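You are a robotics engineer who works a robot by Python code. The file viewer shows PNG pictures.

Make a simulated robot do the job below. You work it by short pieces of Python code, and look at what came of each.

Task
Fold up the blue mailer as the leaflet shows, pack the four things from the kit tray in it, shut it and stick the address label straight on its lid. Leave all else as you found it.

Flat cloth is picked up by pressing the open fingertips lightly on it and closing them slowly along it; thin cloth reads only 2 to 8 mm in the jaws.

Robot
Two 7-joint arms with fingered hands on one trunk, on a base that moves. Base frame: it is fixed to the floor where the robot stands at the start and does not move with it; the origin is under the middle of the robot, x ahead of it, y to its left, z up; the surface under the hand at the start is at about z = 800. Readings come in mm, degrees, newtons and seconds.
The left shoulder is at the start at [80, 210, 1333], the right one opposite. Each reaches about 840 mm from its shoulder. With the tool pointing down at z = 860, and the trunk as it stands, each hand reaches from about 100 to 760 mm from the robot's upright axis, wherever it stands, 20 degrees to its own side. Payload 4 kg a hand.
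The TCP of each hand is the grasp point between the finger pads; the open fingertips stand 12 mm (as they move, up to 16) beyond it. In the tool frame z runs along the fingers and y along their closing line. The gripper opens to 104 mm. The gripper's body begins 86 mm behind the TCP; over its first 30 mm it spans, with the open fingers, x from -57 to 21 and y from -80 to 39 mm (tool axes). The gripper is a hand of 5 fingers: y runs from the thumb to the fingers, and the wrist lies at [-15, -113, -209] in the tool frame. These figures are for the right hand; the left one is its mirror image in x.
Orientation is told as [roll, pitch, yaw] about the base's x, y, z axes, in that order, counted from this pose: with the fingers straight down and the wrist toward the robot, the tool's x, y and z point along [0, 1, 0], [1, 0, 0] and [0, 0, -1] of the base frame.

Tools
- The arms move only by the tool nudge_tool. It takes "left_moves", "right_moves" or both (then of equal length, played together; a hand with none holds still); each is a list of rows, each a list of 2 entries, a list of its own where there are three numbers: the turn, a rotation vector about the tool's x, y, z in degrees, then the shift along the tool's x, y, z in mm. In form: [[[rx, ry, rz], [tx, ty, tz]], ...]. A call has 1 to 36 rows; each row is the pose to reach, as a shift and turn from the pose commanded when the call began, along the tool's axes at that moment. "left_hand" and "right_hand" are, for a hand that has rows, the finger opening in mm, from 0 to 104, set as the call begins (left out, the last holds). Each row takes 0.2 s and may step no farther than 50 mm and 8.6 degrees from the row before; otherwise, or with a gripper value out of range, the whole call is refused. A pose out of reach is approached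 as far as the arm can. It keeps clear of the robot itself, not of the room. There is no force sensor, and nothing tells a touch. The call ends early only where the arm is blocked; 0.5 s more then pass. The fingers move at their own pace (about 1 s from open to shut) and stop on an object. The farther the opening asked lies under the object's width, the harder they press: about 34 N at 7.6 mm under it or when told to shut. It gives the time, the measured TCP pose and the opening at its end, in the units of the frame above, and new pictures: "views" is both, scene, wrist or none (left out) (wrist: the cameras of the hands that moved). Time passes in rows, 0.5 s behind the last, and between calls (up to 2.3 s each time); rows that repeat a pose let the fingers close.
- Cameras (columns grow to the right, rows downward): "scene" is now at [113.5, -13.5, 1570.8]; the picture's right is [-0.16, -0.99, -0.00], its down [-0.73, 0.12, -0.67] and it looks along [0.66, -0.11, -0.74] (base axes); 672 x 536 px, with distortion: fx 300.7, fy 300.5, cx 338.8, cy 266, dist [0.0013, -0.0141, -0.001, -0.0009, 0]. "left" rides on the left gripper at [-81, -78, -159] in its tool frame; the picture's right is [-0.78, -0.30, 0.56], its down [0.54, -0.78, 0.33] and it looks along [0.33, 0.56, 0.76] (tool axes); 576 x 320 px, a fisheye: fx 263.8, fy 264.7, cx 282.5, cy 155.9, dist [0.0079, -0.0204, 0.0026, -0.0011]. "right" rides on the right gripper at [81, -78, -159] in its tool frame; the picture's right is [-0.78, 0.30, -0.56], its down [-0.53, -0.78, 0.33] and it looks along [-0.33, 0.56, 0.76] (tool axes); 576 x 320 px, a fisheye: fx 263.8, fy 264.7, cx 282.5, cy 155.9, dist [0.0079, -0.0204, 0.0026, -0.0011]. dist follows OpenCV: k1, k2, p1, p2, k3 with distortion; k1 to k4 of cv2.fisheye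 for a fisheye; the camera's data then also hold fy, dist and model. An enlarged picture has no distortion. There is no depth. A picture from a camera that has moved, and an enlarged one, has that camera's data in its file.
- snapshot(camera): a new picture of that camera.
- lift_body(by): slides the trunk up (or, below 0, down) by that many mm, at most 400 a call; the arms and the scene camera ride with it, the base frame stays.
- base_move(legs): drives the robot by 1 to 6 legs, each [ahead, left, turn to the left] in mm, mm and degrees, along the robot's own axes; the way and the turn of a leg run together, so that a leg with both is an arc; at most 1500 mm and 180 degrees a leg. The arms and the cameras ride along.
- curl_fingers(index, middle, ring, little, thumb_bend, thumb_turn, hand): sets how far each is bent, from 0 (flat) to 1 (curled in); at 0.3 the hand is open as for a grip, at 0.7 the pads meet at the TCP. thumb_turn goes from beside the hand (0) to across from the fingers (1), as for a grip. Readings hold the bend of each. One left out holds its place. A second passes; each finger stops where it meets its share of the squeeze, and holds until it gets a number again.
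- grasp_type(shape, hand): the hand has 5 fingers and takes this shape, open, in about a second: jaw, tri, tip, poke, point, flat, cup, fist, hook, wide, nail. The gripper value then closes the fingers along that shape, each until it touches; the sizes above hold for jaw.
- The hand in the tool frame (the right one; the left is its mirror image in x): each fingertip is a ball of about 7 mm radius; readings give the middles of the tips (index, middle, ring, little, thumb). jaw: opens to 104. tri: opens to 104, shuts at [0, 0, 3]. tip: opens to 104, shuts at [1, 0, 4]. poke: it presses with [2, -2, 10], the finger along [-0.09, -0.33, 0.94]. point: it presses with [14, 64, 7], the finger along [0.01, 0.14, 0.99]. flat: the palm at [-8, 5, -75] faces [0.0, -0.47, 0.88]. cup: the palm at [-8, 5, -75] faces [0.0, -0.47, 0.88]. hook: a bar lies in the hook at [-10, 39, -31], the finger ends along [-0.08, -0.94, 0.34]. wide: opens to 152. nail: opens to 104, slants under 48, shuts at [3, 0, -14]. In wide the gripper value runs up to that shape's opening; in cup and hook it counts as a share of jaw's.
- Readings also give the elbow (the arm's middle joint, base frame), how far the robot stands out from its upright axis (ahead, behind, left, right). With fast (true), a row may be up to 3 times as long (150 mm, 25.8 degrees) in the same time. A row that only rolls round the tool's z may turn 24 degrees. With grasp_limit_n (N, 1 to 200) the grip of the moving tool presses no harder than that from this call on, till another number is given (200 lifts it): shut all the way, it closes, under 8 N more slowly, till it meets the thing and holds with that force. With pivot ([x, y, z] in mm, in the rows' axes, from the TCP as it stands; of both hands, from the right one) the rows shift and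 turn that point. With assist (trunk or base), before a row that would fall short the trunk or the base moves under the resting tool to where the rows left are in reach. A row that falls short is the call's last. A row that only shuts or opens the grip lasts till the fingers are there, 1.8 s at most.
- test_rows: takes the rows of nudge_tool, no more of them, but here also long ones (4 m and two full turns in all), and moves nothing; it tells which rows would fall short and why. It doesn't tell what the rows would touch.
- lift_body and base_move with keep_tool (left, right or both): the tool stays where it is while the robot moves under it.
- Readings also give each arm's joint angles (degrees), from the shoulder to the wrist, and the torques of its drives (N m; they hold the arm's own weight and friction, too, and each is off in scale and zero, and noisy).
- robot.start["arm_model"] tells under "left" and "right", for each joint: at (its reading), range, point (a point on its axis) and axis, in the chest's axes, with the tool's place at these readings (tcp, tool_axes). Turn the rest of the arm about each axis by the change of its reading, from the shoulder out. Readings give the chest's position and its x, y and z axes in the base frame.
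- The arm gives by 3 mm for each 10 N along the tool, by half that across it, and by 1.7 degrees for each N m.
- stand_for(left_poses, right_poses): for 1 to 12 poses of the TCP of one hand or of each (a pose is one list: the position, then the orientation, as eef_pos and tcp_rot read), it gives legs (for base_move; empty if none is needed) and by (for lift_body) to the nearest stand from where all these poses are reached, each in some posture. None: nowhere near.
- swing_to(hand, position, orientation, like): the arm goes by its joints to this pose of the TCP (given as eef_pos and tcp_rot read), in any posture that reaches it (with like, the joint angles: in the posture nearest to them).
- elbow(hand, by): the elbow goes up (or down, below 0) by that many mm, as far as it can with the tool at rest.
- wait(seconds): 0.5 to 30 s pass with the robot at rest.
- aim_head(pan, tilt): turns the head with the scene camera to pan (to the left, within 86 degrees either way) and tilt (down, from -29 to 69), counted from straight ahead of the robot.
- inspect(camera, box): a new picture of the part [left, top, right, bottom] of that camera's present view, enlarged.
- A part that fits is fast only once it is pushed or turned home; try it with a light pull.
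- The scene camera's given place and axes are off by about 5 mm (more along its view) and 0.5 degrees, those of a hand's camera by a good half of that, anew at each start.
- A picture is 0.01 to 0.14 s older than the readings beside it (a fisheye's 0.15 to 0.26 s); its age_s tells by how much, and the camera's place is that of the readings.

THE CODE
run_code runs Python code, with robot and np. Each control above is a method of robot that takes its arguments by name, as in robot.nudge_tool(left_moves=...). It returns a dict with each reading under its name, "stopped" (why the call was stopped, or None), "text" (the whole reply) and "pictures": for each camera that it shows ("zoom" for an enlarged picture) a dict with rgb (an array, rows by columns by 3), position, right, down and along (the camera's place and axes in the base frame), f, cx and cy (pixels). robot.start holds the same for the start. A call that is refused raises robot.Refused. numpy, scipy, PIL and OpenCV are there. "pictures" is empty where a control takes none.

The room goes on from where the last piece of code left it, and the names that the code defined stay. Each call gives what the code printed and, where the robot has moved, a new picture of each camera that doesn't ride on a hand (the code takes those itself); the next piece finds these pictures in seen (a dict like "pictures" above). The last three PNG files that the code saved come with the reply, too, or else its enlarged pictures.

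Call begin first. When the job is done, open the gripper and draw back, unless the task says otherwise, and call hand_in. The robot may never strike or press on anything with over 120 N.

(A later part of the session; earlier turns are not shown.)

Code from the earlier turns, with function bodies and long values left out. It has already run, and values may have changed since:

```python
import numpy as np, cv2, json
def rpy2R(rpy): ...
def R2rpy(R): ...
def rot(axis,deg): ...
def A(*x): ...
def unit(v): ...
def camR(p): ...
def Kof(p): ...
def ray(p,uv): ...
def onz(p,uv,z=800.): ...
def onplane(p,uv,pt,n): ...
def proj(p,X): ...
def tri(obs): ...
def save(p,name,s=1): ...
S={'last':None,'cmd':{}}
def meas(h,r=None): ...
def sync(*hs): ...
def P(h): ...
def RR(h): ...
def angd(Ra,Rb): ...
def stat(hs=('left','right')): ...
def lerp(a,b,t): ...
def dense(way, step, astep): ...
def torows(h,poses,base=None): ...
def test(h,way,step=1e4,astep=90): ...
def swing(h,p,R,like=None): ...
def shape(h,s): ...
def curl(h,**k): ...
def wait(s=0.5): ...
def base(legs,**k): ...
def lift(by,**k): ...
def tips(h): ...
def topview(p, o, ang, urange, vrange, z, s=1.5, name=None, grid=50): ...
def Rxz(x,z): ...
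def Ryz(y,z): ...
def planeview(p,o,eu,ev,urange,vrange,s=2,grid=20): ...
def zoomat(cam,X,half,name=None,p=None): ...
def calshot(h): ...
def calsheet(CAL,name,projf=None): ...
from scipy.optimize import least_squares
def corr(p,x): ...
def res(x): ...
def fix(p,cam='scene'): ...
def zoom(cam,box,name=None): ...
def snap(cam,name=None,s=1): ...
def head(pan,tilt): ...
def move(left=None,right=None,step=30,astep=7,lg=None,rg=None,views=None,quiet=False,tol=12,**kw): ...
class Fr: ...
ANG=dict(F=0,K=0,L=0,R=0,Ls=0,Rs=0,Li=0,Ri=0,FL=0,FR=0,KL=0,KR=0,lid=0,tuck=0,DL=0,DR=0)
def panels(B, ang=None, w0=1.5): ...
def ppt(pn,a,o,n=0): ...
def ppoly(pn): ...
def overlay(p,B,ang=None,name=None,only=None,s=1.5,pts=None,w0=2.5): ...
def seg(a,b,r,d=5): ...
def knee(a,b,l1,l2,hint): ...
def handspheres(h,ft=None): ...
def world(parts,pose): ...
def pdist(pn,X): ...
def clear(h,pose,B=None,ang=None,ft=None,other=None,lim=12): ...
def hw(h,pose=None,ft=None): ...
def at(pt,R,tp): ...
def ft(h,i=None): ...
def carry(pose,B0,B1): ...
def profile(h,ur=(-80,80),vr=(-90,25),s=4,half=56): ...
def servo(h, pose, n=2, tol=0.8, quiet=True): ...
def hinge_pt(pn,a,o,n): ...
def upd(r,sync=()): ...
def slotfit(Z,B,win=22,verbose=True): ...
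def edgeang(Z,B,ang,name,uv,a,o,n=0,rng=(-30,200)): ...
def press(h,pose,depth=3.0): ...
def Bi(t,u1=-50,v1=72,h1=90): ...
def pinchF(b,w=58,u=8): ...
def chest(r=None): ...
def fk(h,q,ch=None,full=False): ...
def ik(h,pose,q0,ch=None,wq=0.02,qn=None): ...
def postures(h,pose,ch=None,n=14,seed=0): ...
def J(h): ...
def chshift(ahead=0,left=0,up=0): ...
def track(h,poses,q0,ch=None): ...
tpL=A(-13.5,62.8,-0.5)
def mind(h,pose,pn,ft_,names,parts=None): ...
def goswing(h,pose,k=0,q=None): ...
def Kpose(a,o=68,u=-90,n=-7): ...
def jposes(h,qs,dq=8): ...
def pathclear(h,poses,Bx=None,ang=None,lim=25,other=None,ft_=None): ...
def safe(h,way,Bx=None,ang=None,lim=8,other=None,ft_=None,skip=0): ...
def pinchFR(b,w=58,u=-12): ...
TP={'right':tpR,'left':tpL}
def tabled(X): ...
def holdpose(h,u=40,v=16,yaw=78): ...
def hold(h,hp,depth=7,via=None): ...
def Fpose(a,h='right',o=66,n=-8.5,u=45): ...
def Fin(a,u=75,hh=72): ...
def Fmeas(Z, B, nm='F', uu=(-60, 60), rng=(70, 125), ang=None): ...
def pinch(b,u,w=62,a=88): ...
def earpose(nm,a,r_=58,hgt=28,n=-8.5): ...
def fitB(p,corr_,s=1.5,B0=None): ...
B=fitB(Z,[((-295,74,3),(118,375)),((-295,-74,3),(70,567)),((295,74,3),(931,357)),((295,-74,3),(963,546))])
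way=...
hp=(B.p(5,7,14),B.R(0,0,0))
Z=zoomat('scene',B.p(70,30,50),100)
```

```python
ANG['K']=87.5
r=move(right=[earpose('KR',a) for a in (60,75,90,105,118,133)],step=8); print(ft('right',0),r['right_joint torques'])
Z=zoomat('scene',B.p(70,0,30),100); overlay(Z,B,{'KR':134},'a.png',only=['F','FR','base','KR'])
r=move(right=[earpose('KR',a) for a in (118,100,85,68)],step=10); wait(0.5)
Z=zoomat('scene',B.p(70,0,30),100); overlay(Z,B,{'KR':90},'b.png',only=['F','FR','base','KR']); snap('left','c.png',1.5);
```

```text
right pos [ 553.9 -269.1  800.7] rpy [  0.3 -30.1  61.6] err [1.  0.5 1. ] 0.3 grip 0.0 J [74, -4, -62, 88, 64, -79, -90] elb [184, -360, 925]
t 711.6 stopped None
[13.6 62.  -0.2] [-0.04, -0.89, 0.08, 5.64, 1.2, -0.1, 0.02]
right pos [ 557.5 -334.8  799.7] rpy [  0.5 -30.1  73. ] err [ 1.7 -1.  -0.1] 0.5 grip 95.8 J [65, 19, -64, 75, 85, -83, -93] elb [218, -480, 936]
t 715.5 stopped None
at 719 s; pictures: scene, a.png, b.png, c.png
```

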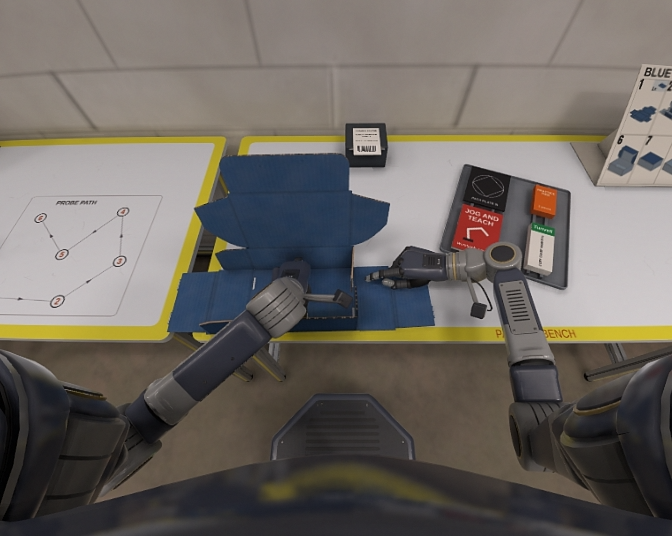

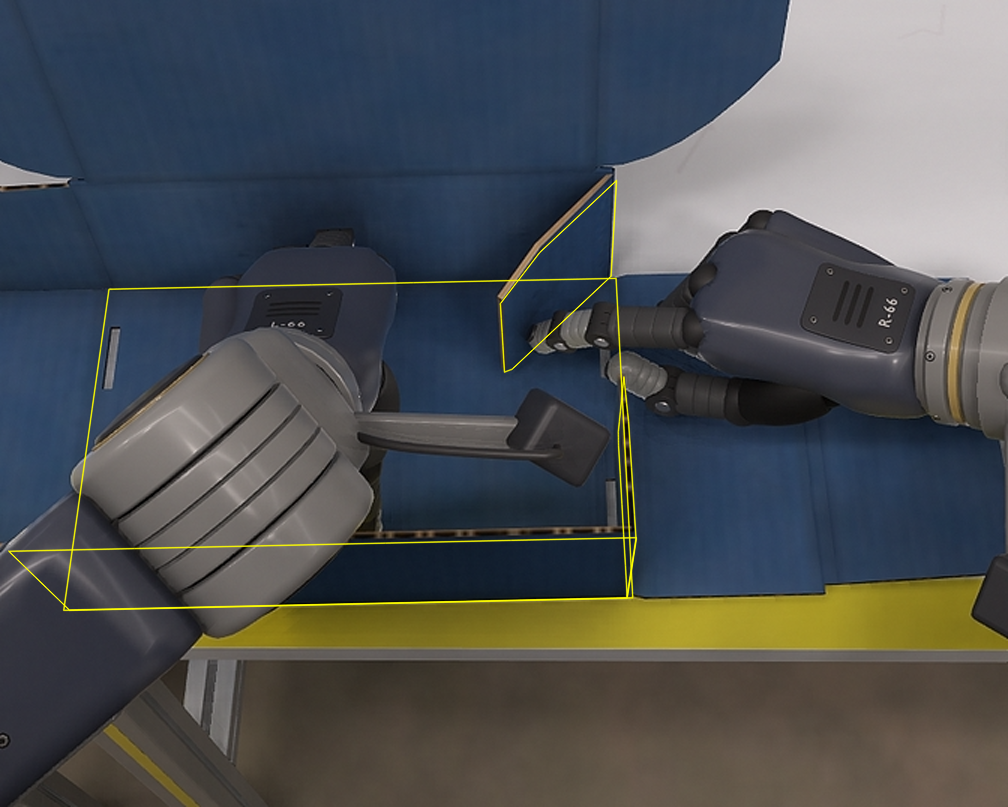

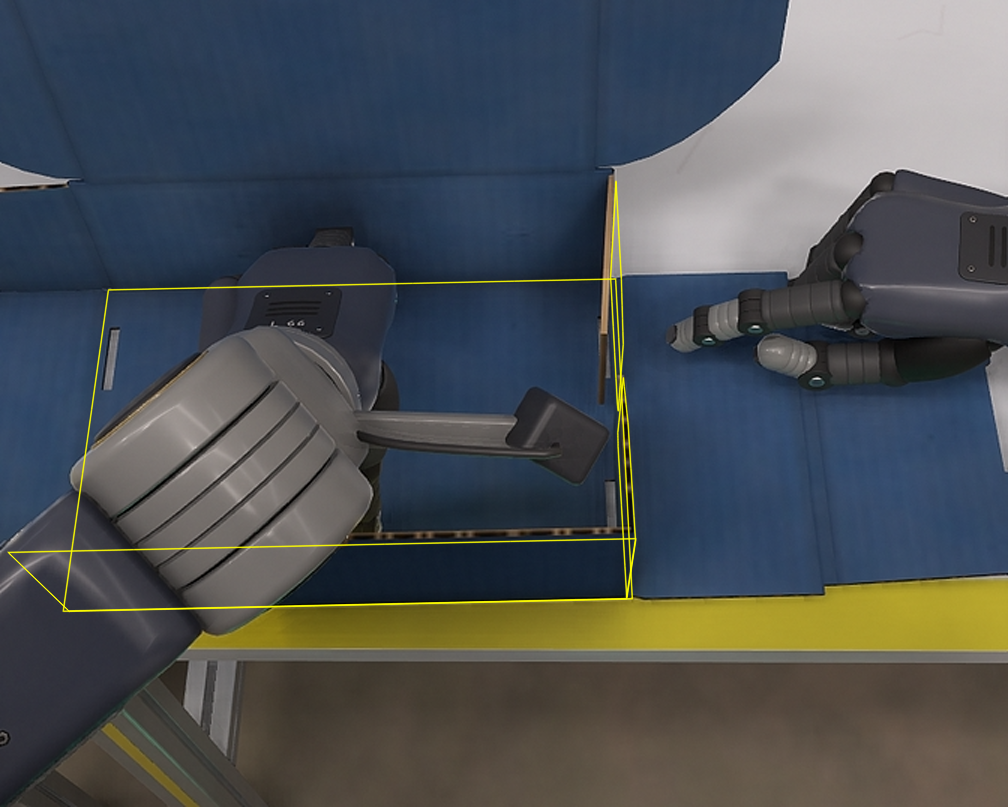

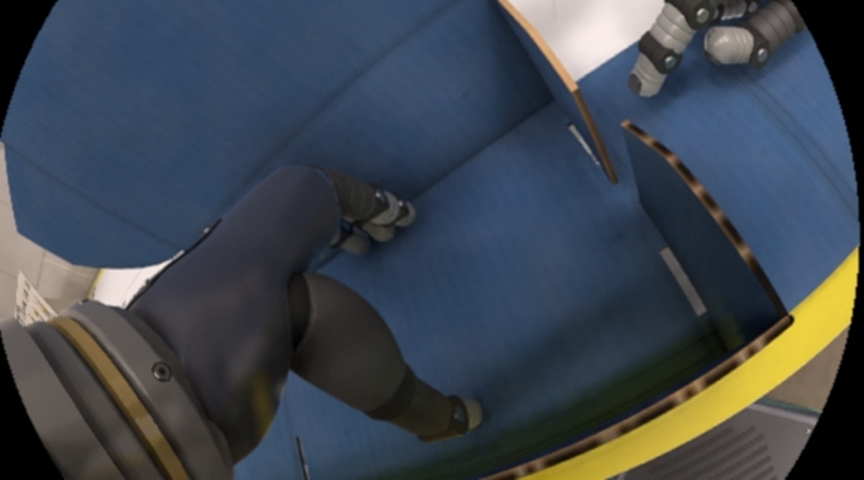

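```python
ANG.update(KR=94,F=89.5)
move(right=[(P('right')+B.d(50,0,30),None),(P('right')+B.d(110,-50,130),B.R(0,-20,45))],quiet=True)
move(left=[(P('left')+A(0,0,16),None),(B.p(5,-4,45),B.R(0,0,0)),(B.p(5,-15,125),B.R(0,0,0))],step=15,quiet=True); sync()
way=[(B.p(-150,-40,140),B.R(0,-10,-30)),(B.p(-300,-20,130),B.R(0,-25,-70))]; safe('left',way,B); move(left=way)
shape('left','point'); shape('right','jaw'); sync()
Z=zoomat('scene',B.p(0,0,30),110); Bn=slotfit(Z,B); overlay(Z,Bn,None,'a.png',only=['F','FR','FL','base','K','KR','KL']); print(Fmeas(Z,Bn,rng=(83,135)))
```

```text
left pos [549.7 175.8 927.5] rpy [  0.2 -25.3 -75.3] err [-1.   0.4 -2.5] 0.4 grip 103.4 J [97, 80, -110, 75, 150, -78, -108] elb [238, 325, 1176]
t 729.6 stopped None
slots found 1 [[-117.8   42.2]]
(np.float64(91.0), 30.7)
at 733 s; pictures: scene, a.png
```

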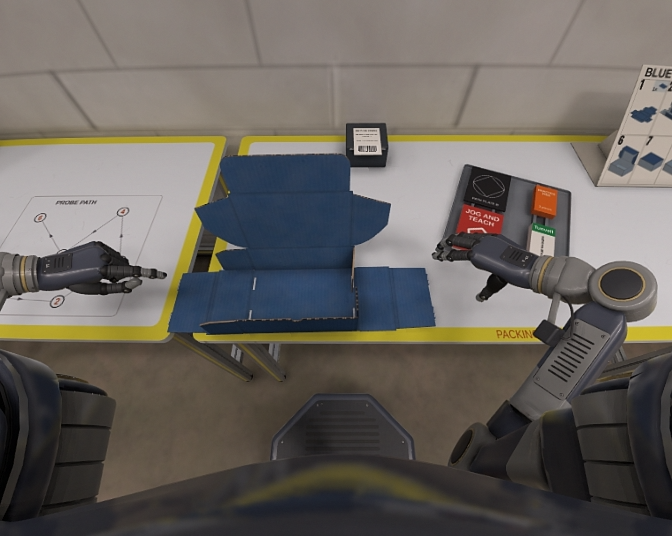

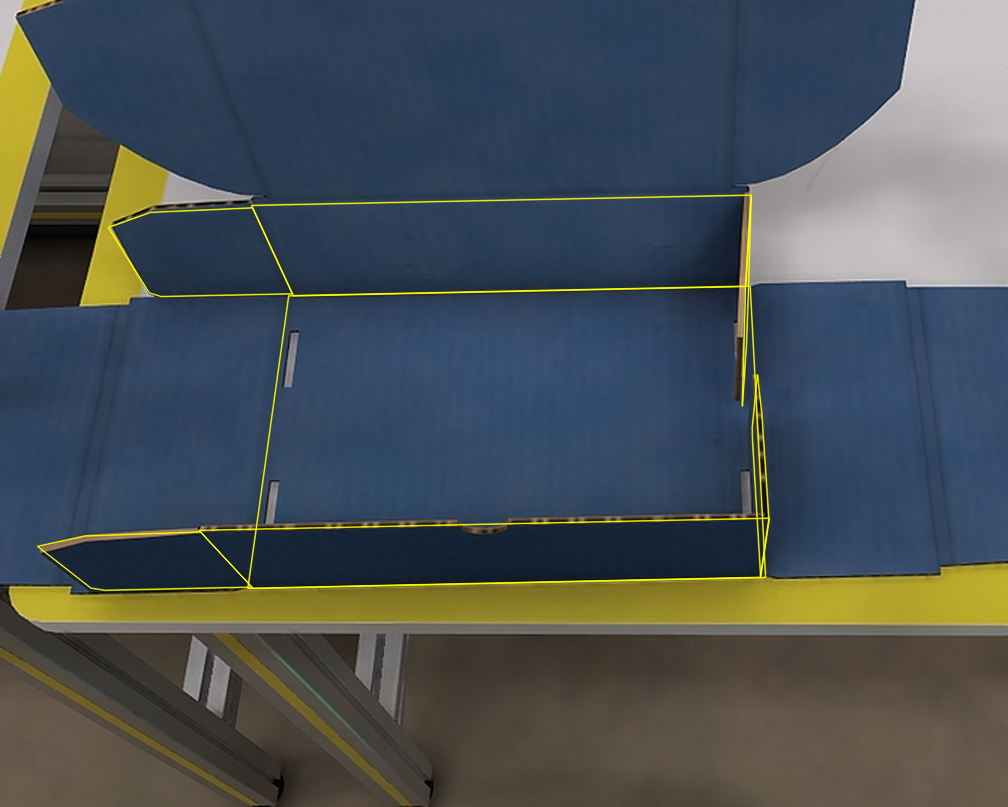

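```python
ANG['F']=90.5; B=B.sub(-0.5,0,0)
r=upd(robot.elbow(hand='left',by=-230)); stat(['left']); sync()
hp=(B.p(-5,7,14),B.R(0,0,0))
way=[(B.p(130,-40,150),B.R(0,-10,20)),(B.p(-5,-15,130),hp[1]),(B.p(-5,-4,100),hp[1]),(B.p(-5,-2,22),hp[1])]
safe('right',way,B,lim=2,other=hw('left')); move(right=way,step=20); servo('right',way[-1]); move(right=(hp[0]+A(0,0,7),hp[1]),step=4,quiet=True); press('right',hp,9); print(B.inv(tips('right'))[:3])
way=[(earpose('KL',-22)[0]+B.d(-75,0,50),earpose('KL',-22)[1]),(earpose('KL',-22)[0]+B.d(-50,0,10),earpose('KL',-22)[1]),earpose('KL',-22)]
safe('left',way,B,other=hw('right'),lim=4); t=test('left',way+[earpose('KL',a) for a in (0,45,90,135)]); print(t); assert 'every row' in t
move(left=way,step=20); servo('left',earpose('KL',-14)); print(S['last']['left_joint torques'])
for a in (10,25,45):
    r=move(left=[earpose('KL',a)],step=6,quiet=True); print(a,meas('left')[0]-P('left'),ft('left',0),r['left_joint torques'])
Z=zoomat('scene',B.p(-70,0,50),110); overlay(Z,B,{'KL':45},'a.png',only=['F','FL','base','K','KL','lid','DL']);
```

```text
left pos [549.9 175.5 927.6] rpy [ -0.1 -25.2 -75.6] err [ 0.  -0.6  0.1] 0.6 grip 0.0 J [90, 42, -52, 75, 97, -111, -88] elb [266, 218, 989]
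t 734.3 stopped None
right pos [ 537.  -122.6  823.2] rpy [ 0.1  0.  -5.5] err [-3.6 -3.1  1.2] 0.1 grip 102.8 J [-46, 15, -14, 92, -28, -86, 56] elb [252, -355, 930]
t 742.5 stopped None
press right z 12.1 over cmd 7.1 tips [ 9.6 10.8 12.7 31.8  8.9] [-0.11, 3.28, 0.62, 0.64, 0.73, -0.11, 0.06]
[[-12.7  62.2   9.6]
 [  4.5  64.2  10.8]
 [ 20.1  65.5  12.7]]
left hand would fall short: row 1, 2, 3 (row 1: joint 4 at its end (1 is at the shoulder); short by 31.0 mm and 4.0 degrees; the last pose is in reach with the trunk moved by -50.0 mm; with assist the robot looks for a place from which the rows are in reach)
left fingertips at the last pose, as now bent (base frame): [[670.0, 36.0, 830.0], [705.0, 122.0, 845.0], [721.0, 125.0, 848.0], [733.0, 126.0, 852.0], [672.0, 78.0, 837.0]]
Traceback (most recent call last):
  File "code83", line 8, in <module>
    safe('left',way,B,other=hw('right'),lim=4); t=test('left',way+[earpose('KL',a) for a in (0,45,90,135)]); print(t); assert 'every row' in t
    ~~~~^^^^^^^^^^^^^^^^^^^^^^^^^^^^^^^^^^^^^^
  File "code51", line 6, in safe
    if 'every row' not in t: print(t); raise RuntimeError('path not in reach')
                                       ^^^^^^^^^^^^^^^^^^^^^^^^^^^^^^^^^^^^^^^
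RuntimeError: path not in reach
at 746 s; pictures: scene
```

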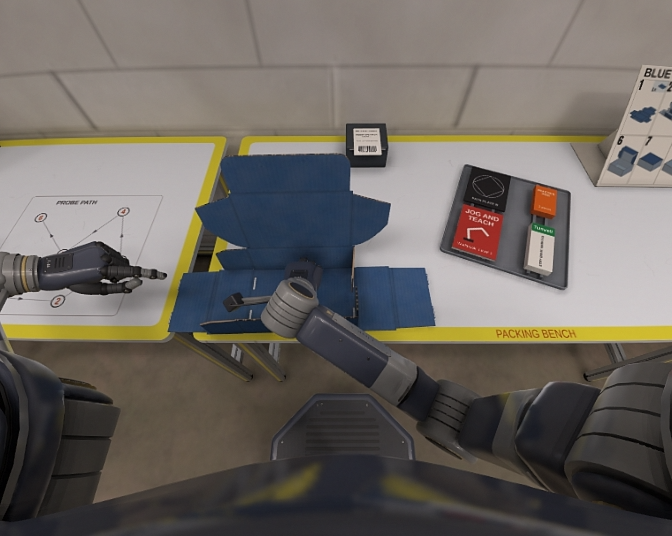

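```python
def earpose(nm,a,r_=58,hgt=28,n=-8.5):
    h='right' if nm[1]=='R' else 'left'; sg=1 if h=='right' else -1
    pn=panels(B,{nm:a})[nm]; pt=ppt(pn,hgt,r_,n)
    if nm[0]=='F': yaw=np.interp(a,[0,90,140],[30,80,95]); pit=-32
    else: yaw=np.interp(a,[0,45,90,140],[88,84,74,66]); pit=-28
    return at(pt,B.R(0,pit,sg*yaw),TP[h])
e0=earpose('KL',-13)
way=[(e0[0]+B.d(-42,-40,25),e0[1]),(e0[0]+B.d(-40,0,12),e0[1]),e0]
safe('left',way,B,other=hw('right'),lim=4); t=test('left',way+[earpose('KL',a) for a in (0,45,90,135)]); print(t); assert 'every row' in t
move(left=way[:2],step=20); sync('left'); move(left=way[2:],step=10); print(S['last']['left_joint torques'])
for a in (10,25,45):
    r=move(left=[earpose('KL',a)],step=6,quiet=True); print(a,meas('left')[0]-P('left'),ft('left',0),r['left_joint torques'])
Z=zoomat('scene',B.p(-70,0,50),110); overlay(Z,B,{'KL':45},'a.png',only=['F','FL','base','K','KL','lid','DL']);
```

```text
left hand would fall short: row 2 (row 2: joint 4 at its end (1 is at the shoulder); short by 15.0 mm and 0.0 degrees; another posture of the arm reaches the last pose; with assist the robot looks for a place from which the rows are in reach)
left fingertips at the last pose, as now bent (base frame): [[662.0, 41.0, 830.0], [691.0, 129.0, 849.0], [706.0, 133.0, 852.0], [719.0, 134.0, 856.0], [662.0, 82.0, 839.0]]
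Traceback (most recent call last):
  File "code84", line 10, in <module>
    safe('left',way,B,other=hw('right'),lim=4); t=test('left',way+[earpose('KL',a) for a in (0,45,90,135)]); print(t); assert 'every row' in t
    ~~~~^^^^^^^^^^^^^^^^^^^^^^^^^^^^^^^^^^^^^^
  File "code51", line 6, in safe
    if 'every row' not in t: print(t); raise RuntimeError('path not in reach')
                                       ^^^^^^^^^^^^^^^^^^^^^^^^^^^^^^^^^^^^^^^
RuntimeError: path not in reach
at 746 s; pictures: scene
```

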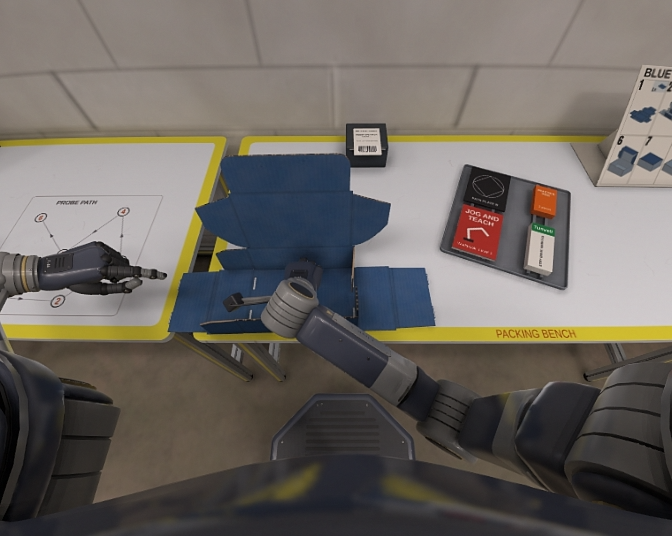

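```python
def eR(yaw): return B.R(0,-27,-yaw)
way=[at(B.p(-216,62,52),eR(76),tpL),at(B.p(-214,101,38),eR(76),tpL),at(B.p(-180,101,30),eR(82),tpL)]
safe('left',way,B,other=hw('right'),lim=4); t=test('left',way+[earpose('KL',a) for a in (0,45,90,135)]); print(t); assert 'every row' in t
move(left=way[:2],step=20); sync('left'); move(left=way[2:],step=10); print(S['last']['left_joint torques'])
for a in (0,10,25,45):
    r=move(left=[earpose('KL',a)],step=6,quiet=True); print(a,meas('left')[0]-P('left'),ft('left',0),r['left_joint torques'])
Z=zoomat('scene',B.p(-70,0,50),110); overlay(Z,B,{'KL':45},'a.png',only=['F','FL','base','K','KL','lid','DL']);
```

```text
every row is in reach
left fingertips at the last pose, as now bent (base frame): [[586.0, -42.0, 833.0], [581.0, 50.0, 851.0], [594.0, 59.0, 855.0], [605.0, 65.0, 858.0], [571.0, -4.0, 842.0]]
left pos [667.7 136.9 811.7] rpy [  0.2 -26.9 -81.2] err [-0.4  1.   2.7] 0.4 grip 0.0 J [57, 51, -49, 29, 97, -98, -114] elb [390, 210, 1024]
t 748.0 stopped None
left pos [671.  100.  802.9] rpy [  0.  -27.1 -87.7] err [ 0.2 -1.2  1.9] 0.3 grip 0.0 J [51, 51, -49, 26, 97, -98, -117] elb [410, 196, 1026]
t 749.5 stopped None
[-0.05, 13.76, 1.08, 3.7, 1.09, -0.75, -0.03]
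0 [ 1.1  2.1 -1.3] [-14.7  63.1   0.1] [0.4, 13.79, 0.36, 3.8, 0.89, -0.89, 0.06]
10 [ 0.9 -0.3 -0.8] [-13.2  63.2  -0.1] [0.1, 12.87, 0.96, 4.12, 1.02, -0.95, 0.03]
25 [ 1.1  1.1 -0.6] [-13.2  63.2  -0.1] [-0.45, 12.1, 1.09, 3.5, 0.87, -1.04, -0.05]
45 [ 1.5 -0.   0.4] [-13.7  62.1  -0.1] [-0.91, 11.11, 1.3, 4.04, 1.1, -0.76, -0.02]
at 756 s; pictures: scene, a.png
```

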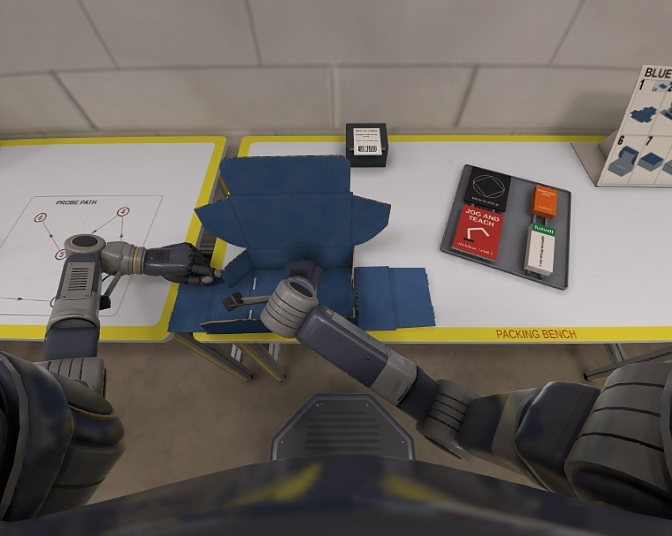

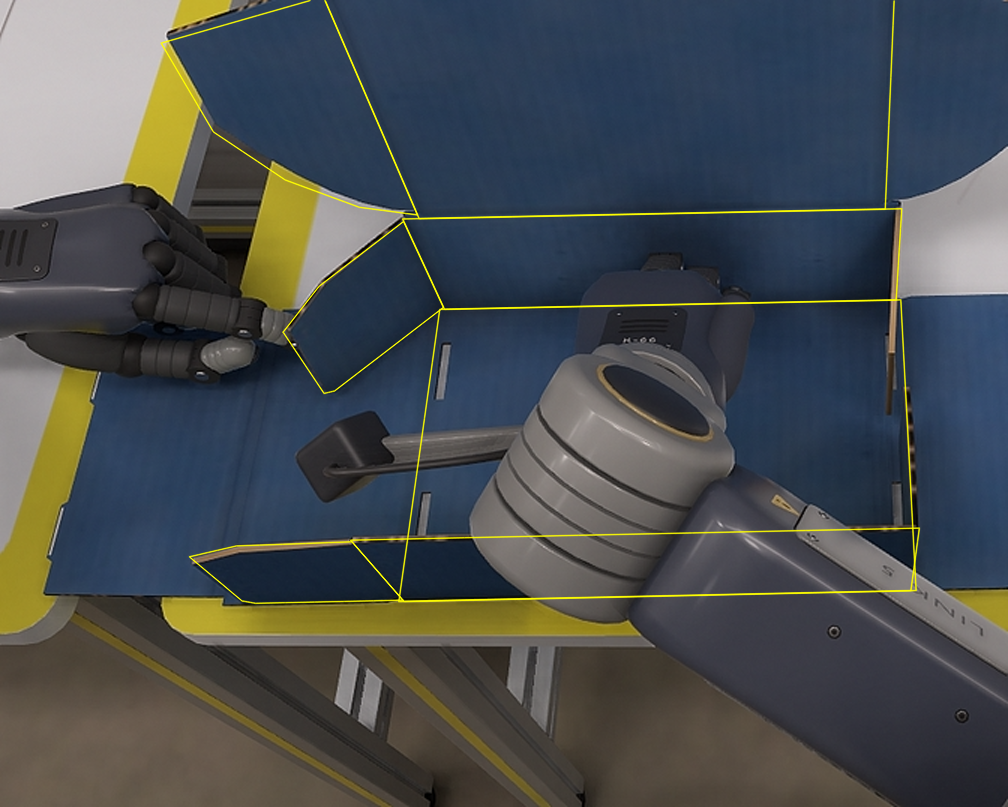

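```python
r=move(left=[earpose('KL',a) for a in (60,75,90,105,118,133)],step=8)
Z=zoomat('scene',B.p(-70,0,30),110); overlay(Z,B,{'KL':134},'a.png',only=['F','FL','base','KL'])
r=move(left=[earpose('KL',a) for a in (118,100,85,68)],step=10); wait(0.5)
Z=zoomat('scene',B.p(-70,0,30),110); overlay(Z,B,{'KL':90},'b.png',only=['F','FL','base','KL'])
ANG['KL']=92
e0=earpose('FL',-20)
way=[(P('left')+B.d(-70,0,25),None),(e0[0]+B.d(-70,20,40),B.R(0,-30,-50)),(e0[0]+B.d(-50,-10,15),e0[1]),e0]
for a in (-15,0,20,45,70,90,115,135): print(a,clear('left',earpose('FL',a),B,{'FL':max(a,0)},other=hw('right'),lim=12))
safe('left',way,B,other=hw('right'),lim=4); print(test('left',way+[earpose('FL',a) for a in (0,45,90,135)]))
```

```text
left pos [580.9  15.4 800.3] rpy [  0.1 -28.3 -73. ] err [ 1.2 -0.8 -1.4] 0.5 grip 96.1 J [85, 16, -59, 77, 79, -92, -95] elb [256, 107, 933]
t 762.6 stopped None
left pos [596.9  79.1 801.3] rpy [ -0.2 -28.  -84.2] err [ 1.9  0.5 -0.5] 0.2 grip 96.1 J [72, 35, -56, 57, 91, -99, -106] elb [311, 188, 973]
t 767.3 stopped None
-15 
0 index/FL:-0
20 index/FL:-0
45 index/FL:-0
70 index/FL:-0
90 index/FL:-0
115 index/FL:-0
135 index/FL:-0 middle/KL:12
left hand would fall short: row 2, 3, 4 (row 2: joint 1, 6 at its end (1 is at the shoulder); short by 44.0 mm and 7.0 degrees; another posture of the arm reaches the last pose; with assist the robot looks for a place from which the rows are in reach)
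left fingertips at the last pose, as now bent (base frame): [[453.0, 57.0, 829.0], [394.0, 129.0, 842.0], [398.0, 144.0, 844.0], [404.0, 155.0, 848.0], [418.0, 79.0, 835.0]]
Traceback (most recent call last):
  File "code86", line 10, in <module>
    safe('left',way,B,other=hw('right'),lim=4); print(test('left',way+[earpose('FL',a) for a in (0,45,90,135)]))
    ~~~~^^^^^^^^^^^^^^^^^^^^^^^^^^^^^^^^^^^^^^
  File "code51", line 6, in safe
    if 'every row' not in t: print(t); raise RuntimeError('path not in reach')
                                       ^^^^^^^^^^^^^^^^^^^^^^^^^^^^^^^^^^^^^^^
RuntimeError: path not in reach
at 771 s; pictures: scene, a.png, b.png
```

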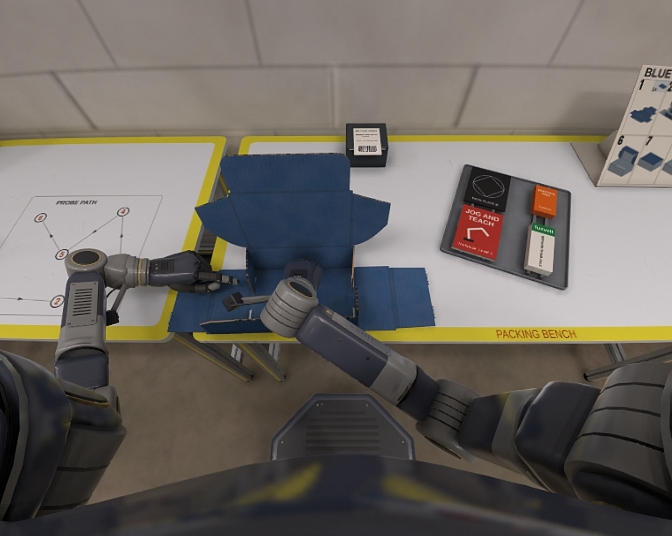

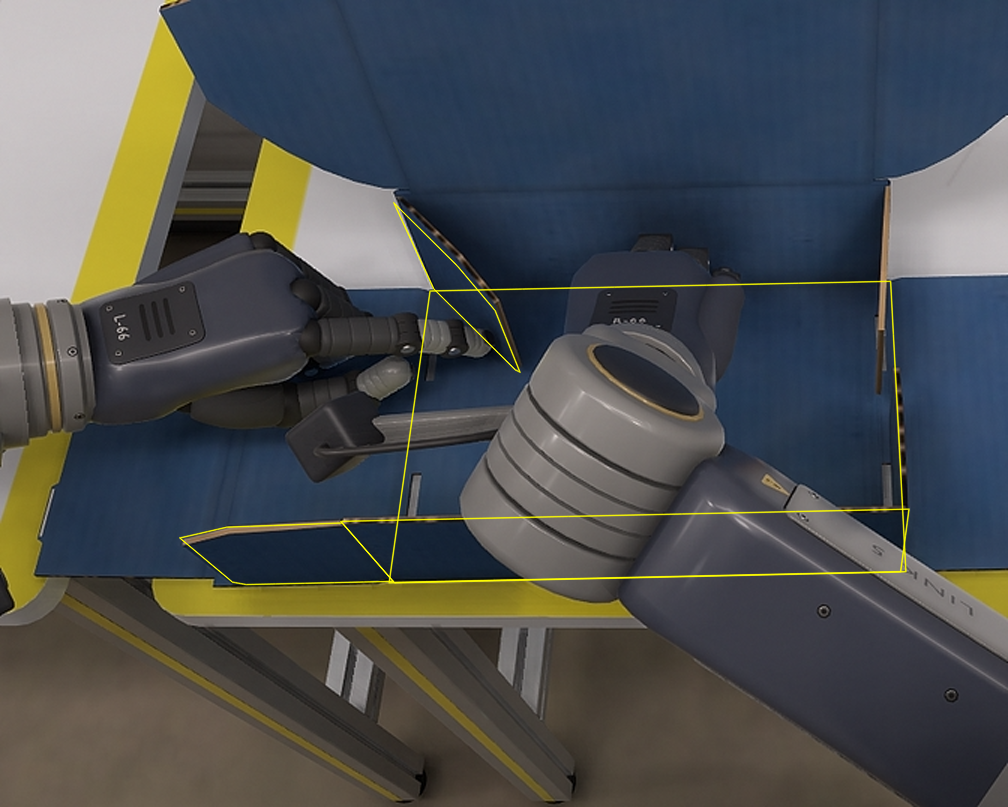

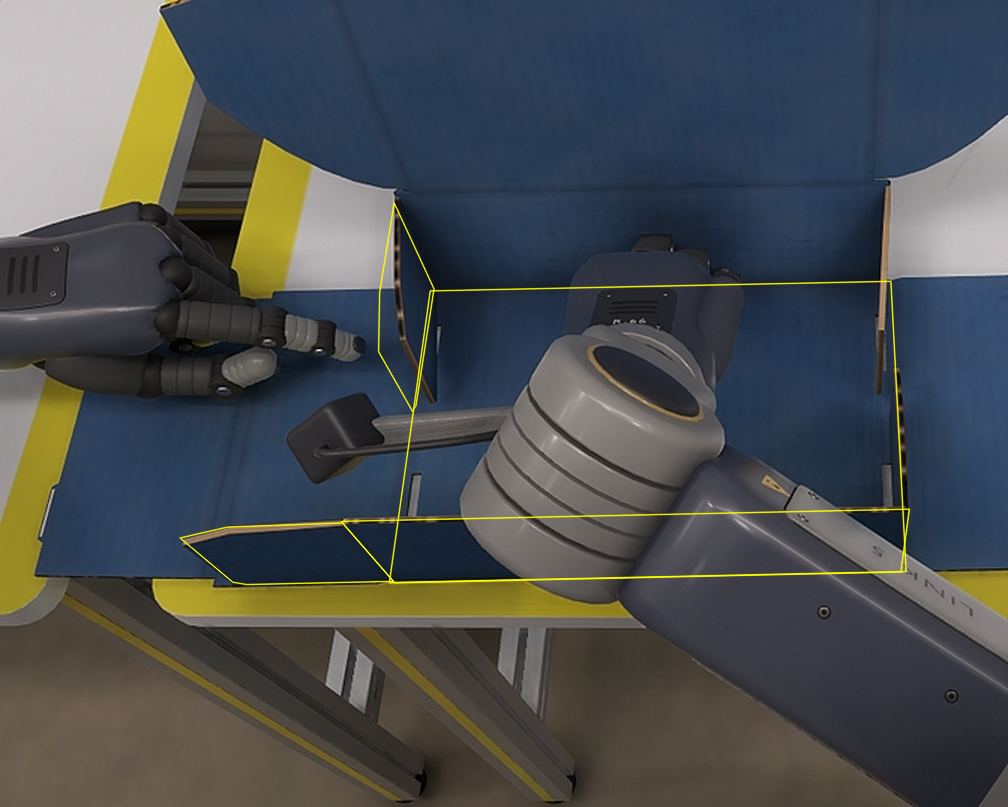

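```python
ANG['KL']=98
move(left=[(P('left')+B.d(-60,0,30),None)],right=[(P('right')+A(0,0,16),None),(B.p(-5,-2,40),B.R(0,0,0))],step=10,quiet=True)
lift(60,keep_tool='both'); base([[-80,0,0]],keep_tool='both'); stat()
hp=(B.p(-5,-3,14),B.R(0,0,0)); move(right=(hp[0]+A(0,0,9),hp[1]),step=10,quiet=True); servo('right',(hp[0]+A(0,0,8),hp[1])); press('right',hp,9); print(B.inv(tips('right')))
way=[(e0[0]+B.d(-70,20,40),B.R(0,-30,-50)),(e0[0]+B.d(-50,-10,15),e0[1]),e0]
safe('left',way,B,other=hw('right'),lim=4); t=test('left',way+[earpose('FL',a) for a in (0,45,90,135)]); print(t); assert 'every row' in t
move(left=way,step=20); servo('left',earpose('FL',-12)); print(S['last']['left_joint torques'])
for a in (10,20,30):
    r=move(left=[earpose('FL',a)],step=6,quiet=True); print(a,meas('left')[0]-P('left'),ft('left',0),r['left_joint torques'])
Z=zoomat('scene',B.p(-70,0,30),100); overlay(Z,B,{'FL':30},'a.png',only=['F','FL','base','KL']);
```

```text
[155.2, -168.1, 1280.6] None
[88.4, -166.1, -6.5] None
left pos [606.  138.8 830.3] rpy [ -0.3 -28.  -84.2] err [0. 0. 0.] 0.0 grip 96.1 J [46, 55, -49, 6, 100, -99, -129] elb [368, 201, 1105]
right pos [ 540.3 -119.8  839.7] rpy [ 0.   0.  -5.4] err [0. 0. 0.] 0.0 grip 102.9 J [-42, 20, -10, 77, -26, -73, 53] elb [215, -335, 997]
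t 779.2 stopped None
press right z 12.8 over cmd 7.8 tips [10.8 11.1 13.3 32.4 10.1] [0.2, 3.9, 0.72, 2.29, 0.36, -0.14, 0.06]
[[-10.9  56.   10.8]
 [  7.6  57.4  11.1]
 [ 22.6  57.2  13.3]
 [ 38.6  54.6  32.4]
 [ -3.9 -61.7  10.1]]
every row is in reach
left fingertips at the last pose, as now bent (base frame): [[515.0, -37.0, 831.0], [552.0, 48.0, 843.0], [568.0, 51.0, 845.0], [580.0, 51.0, 849.0], [518.0, 4.0, 837.0]]
left pos [411.7  99.  797. ] rpy [  0.3 -32.2 -35.7] err [-4.4 -0.1  1. ] 0.3 grip 96.1 J [95, -13, -11, 83, 60, -102, -117] elb [187, -49, 996]
t 785.6 stopped None
[-0.64, 1.93, -1.01, 4.78, 1.03, -0.75, 0.06]
10 [ 0.  -0.5  0.7] [-14.1  61.2   1.6] [-0.11, 2.51, -1.07, 5.05, 1.32, -0.53, 0.02]
20 [ 0.5 -1.1 -0.1] [-14.   62.9  -0.7] [0.02, 4.23, -0.66, 4.87, 1.36, -0.44, -0.03]
30 [ 0.4 -1.8 -3. ] [-13.5  61.5   0.1] [-0.36, 5.19, -0.67, 4.81, 1.4, -0.6, -0.02]
at 792 s; pictures: scene, a.png
```

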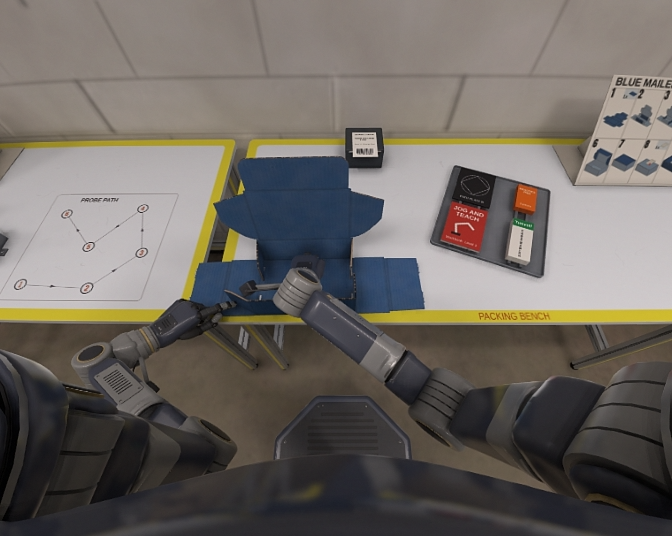

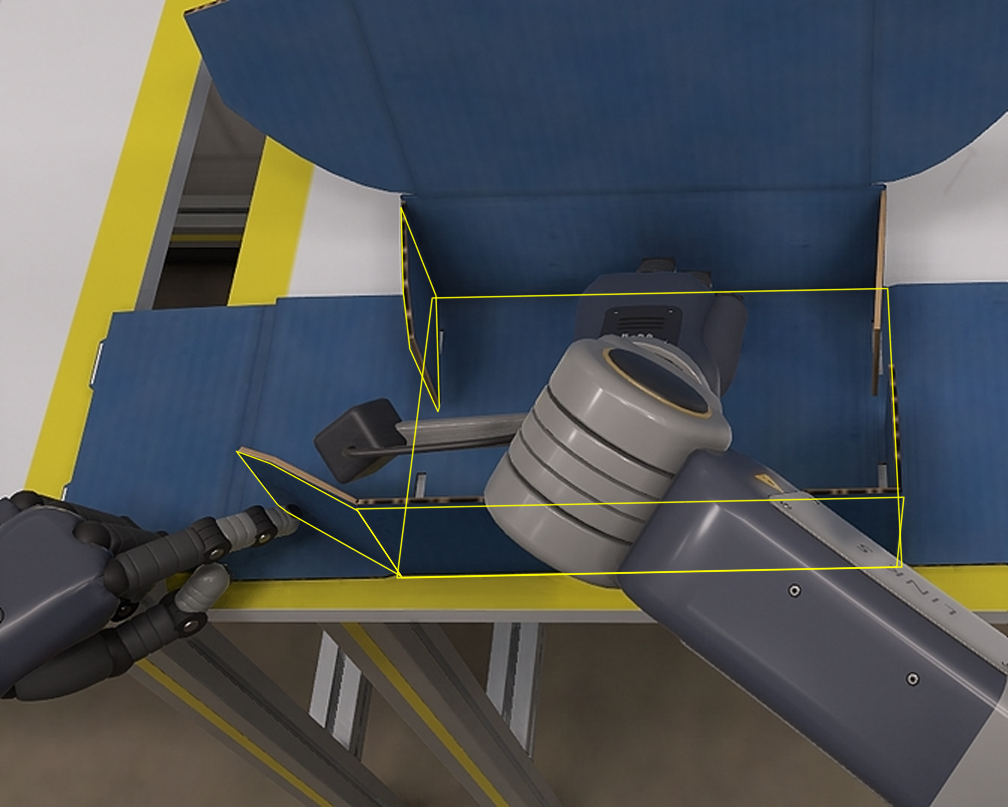

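```python
ANG['F']=92
for seq in ((45,60),(75,90),(105,118,131)):
    r=move(left=[earpose('FL',a) for a in seq],step=8,quiet=True); print(seq,meas('left')[0]-P('left'),ft('left',0),r['left_joint torques'])
    assert np.linalg.norm(ft('left',0)-tpL)<5
Z=zoomat('scene',B.p(-70,0,30),100); overlay(Z,B,{'FL':132},'a.png',only=['F','FL','base','KL'])
r=move(left=[earpose('FL',a) for a in (118,100,85,68)],step=10); wait(0.5)
Z=zoomat('scene',B.p(-70,0,30),100); overlay(Z,B,{'FL':90},'b.png',only=['F','FL','base','KL']); snap('right','c.png',1.5);
```

```text
(45, 60) [ 0.6 -0.5 -1.3] [-14.   63.5   0.4] [-0.7, 7.01, 0.13, 4.74, 1.29, -0.42, -0.03]
(75, 90) [ 0.5 -0.1 -1.3] [-13.   62.4  -0.1] [-0.07, 9.44, 0.58, 4.66, 1.05, -0.81, 0.07]
(105, 118, 131) [ 0.9  0.2 -0.1] [-13.4  61.7  -0.4] [-1.1, 10.31, 0.21, 3.87, 0.96, -0.96, -0.05]
left pos [524.9  82.5 794.1] rpy [ -0.4 -32.1 -73. ] err [-0.9 -0.1  0.1] 0.4 grip 95.9 J [62, 23, -26, 48, 74, -98, -116] elb [242, 122, 1002]
t 804.9 stopped None
at 808 s; pictures: scene, a.png, b.png, c.png
```

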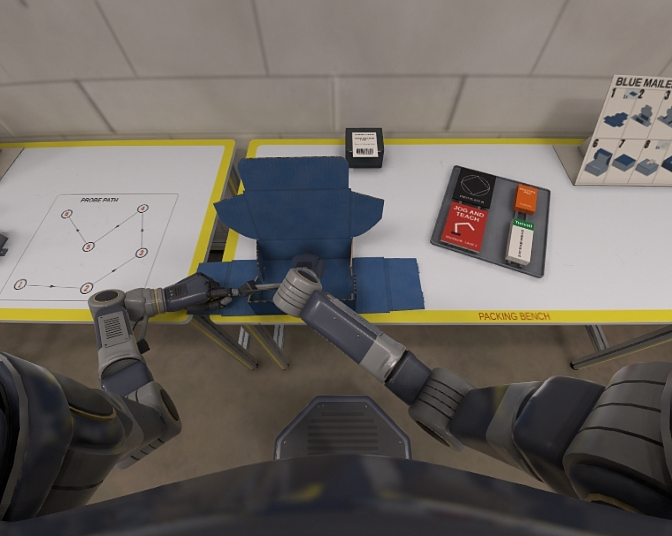

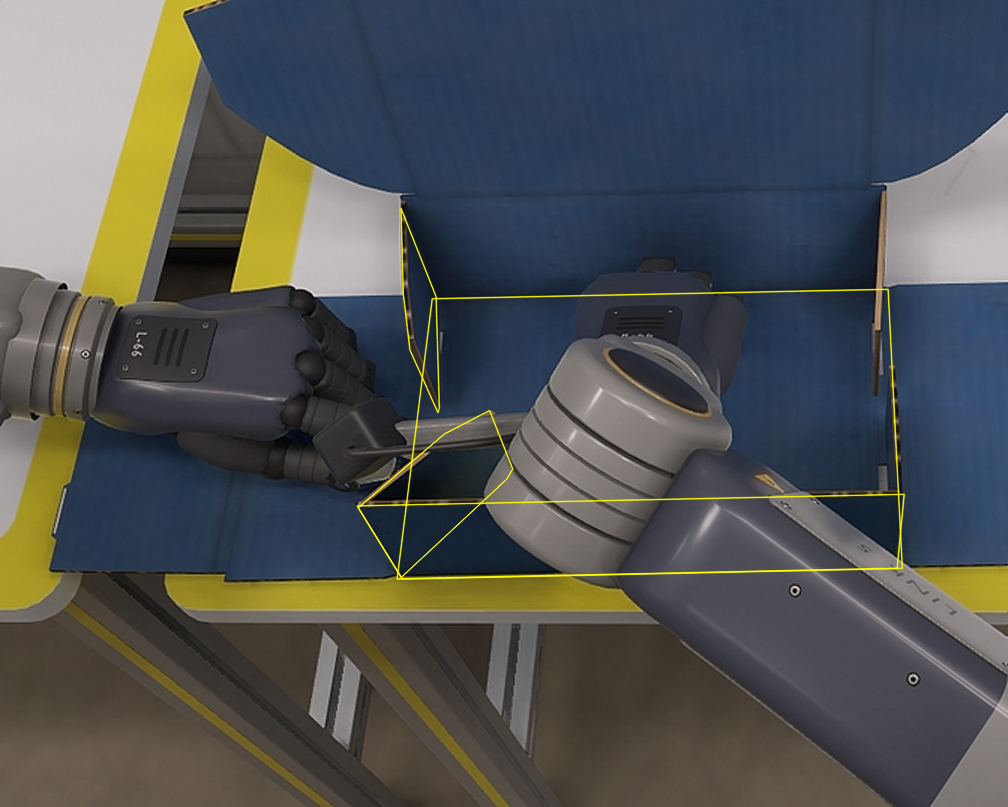

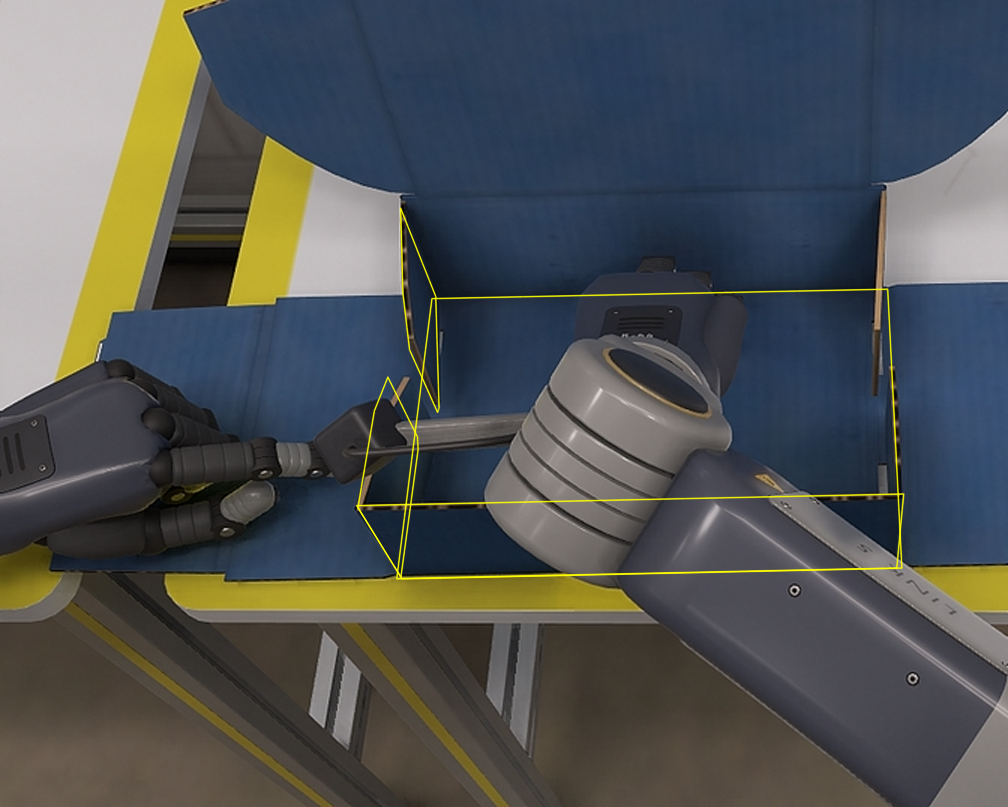

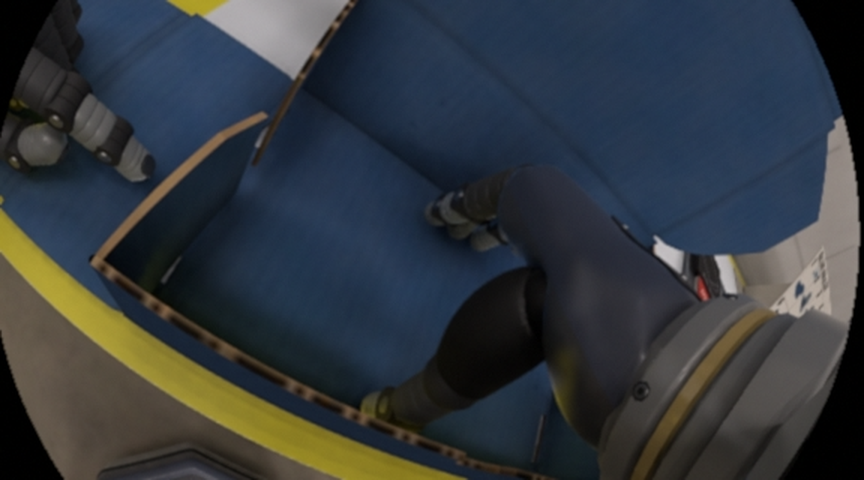

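```python
ANG.update(FL=96,KL=97.5)
def earin(nm,a,yaw,hh=66,r_=52):
    h='right' if nm[1]=='R' else 'left'; sg=1 if h=='right' else -1
    pn=panels(B,{nm:a})[nm]; return at(ppt(pn,hh,r_,8.5),B.R(0,6,sg*yaw),TP[h])
for nm,yaw in (('FL',70),('KL',35)):
    for a in (108,98,91): print(nm,a,clear('left',earin(nm,a,yaw),B,{nm:min(a,ANG[nm])},other=hw('right'),lim=10))
```

```text
FL 108 thumb/FL:7 index/FL:10
FL 98 index/FL:1
FL 91 index/FL:-1
KL 108 index/KL:9 cam/o_cam:23
KL 98 index/KL:-0
KL 91 index/KL:-1
at 808 s; pictures: none, as the robot has not moved
```

```python
for nm,yaw in (('FL',70),('KL',42)):
    e=earin(nm,108,yaw)
    way=[(P('left')+A(0,0,(e[0][2]+45-P('left')[2])),None),(e[0]+A(0,0,45),e[1]),(e[0]+A(0,0,25),e[1])]
    if nm=='FL': way=[(P('left')+B.d(-25,0,50),None),(e[0]+B.d(-50,0,50),e[1])]+way[1:]
    safe('left',way+[e],B,other=hw('right'),lim=3)
    move(left=way,step=15,quiet=True); servo('left',way[-1]); move(left=[e,earin(nm,100,yaw),earin(nm,91.5,yaw)],step=5); print(B.inv(tips('left')[0]))
    move(left=[earin(nm,103,yaw)],step=6,quiet=True); ANG[nm]=91.5
move(left=[(P('left')+A(0,0,45),None),(P('left')+B.d(-120,-30,60),B.R(0,-15,-60))],quiet=True)
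Z=zoomat('scene',B.p(-70,0,30),80); overlay(Z,B,{'FL':90,'KL':90},'b.png',only=['F','FL','base','KL']); snap('right','c.png',1.5);
```

```text
left pos [525.5  55.4 871.4] rpy [  0.1   6.2 -75.5] err [ 1.3  3.1 -0.3] 0.2 grip 95.9 J [57, 18, -39, 91, 43, -100, -77] elb [232, 105, 995]
t 816.7 stopped None
[-115.6  -25.9   65.3]
left pos [552.7  38.7 876.5] rpy [ -0.2   6.1 -47.6] err [1.3 0.5 0.7] 0.3 grip 95.9 J [53, 14, -38, 97, 34, -89, -51] elb [222, 85, 987]
t 824.3 stopped None
[-112.4   30.9   70.5]
at 830 s; pictures: scene, b.png, c.png
```

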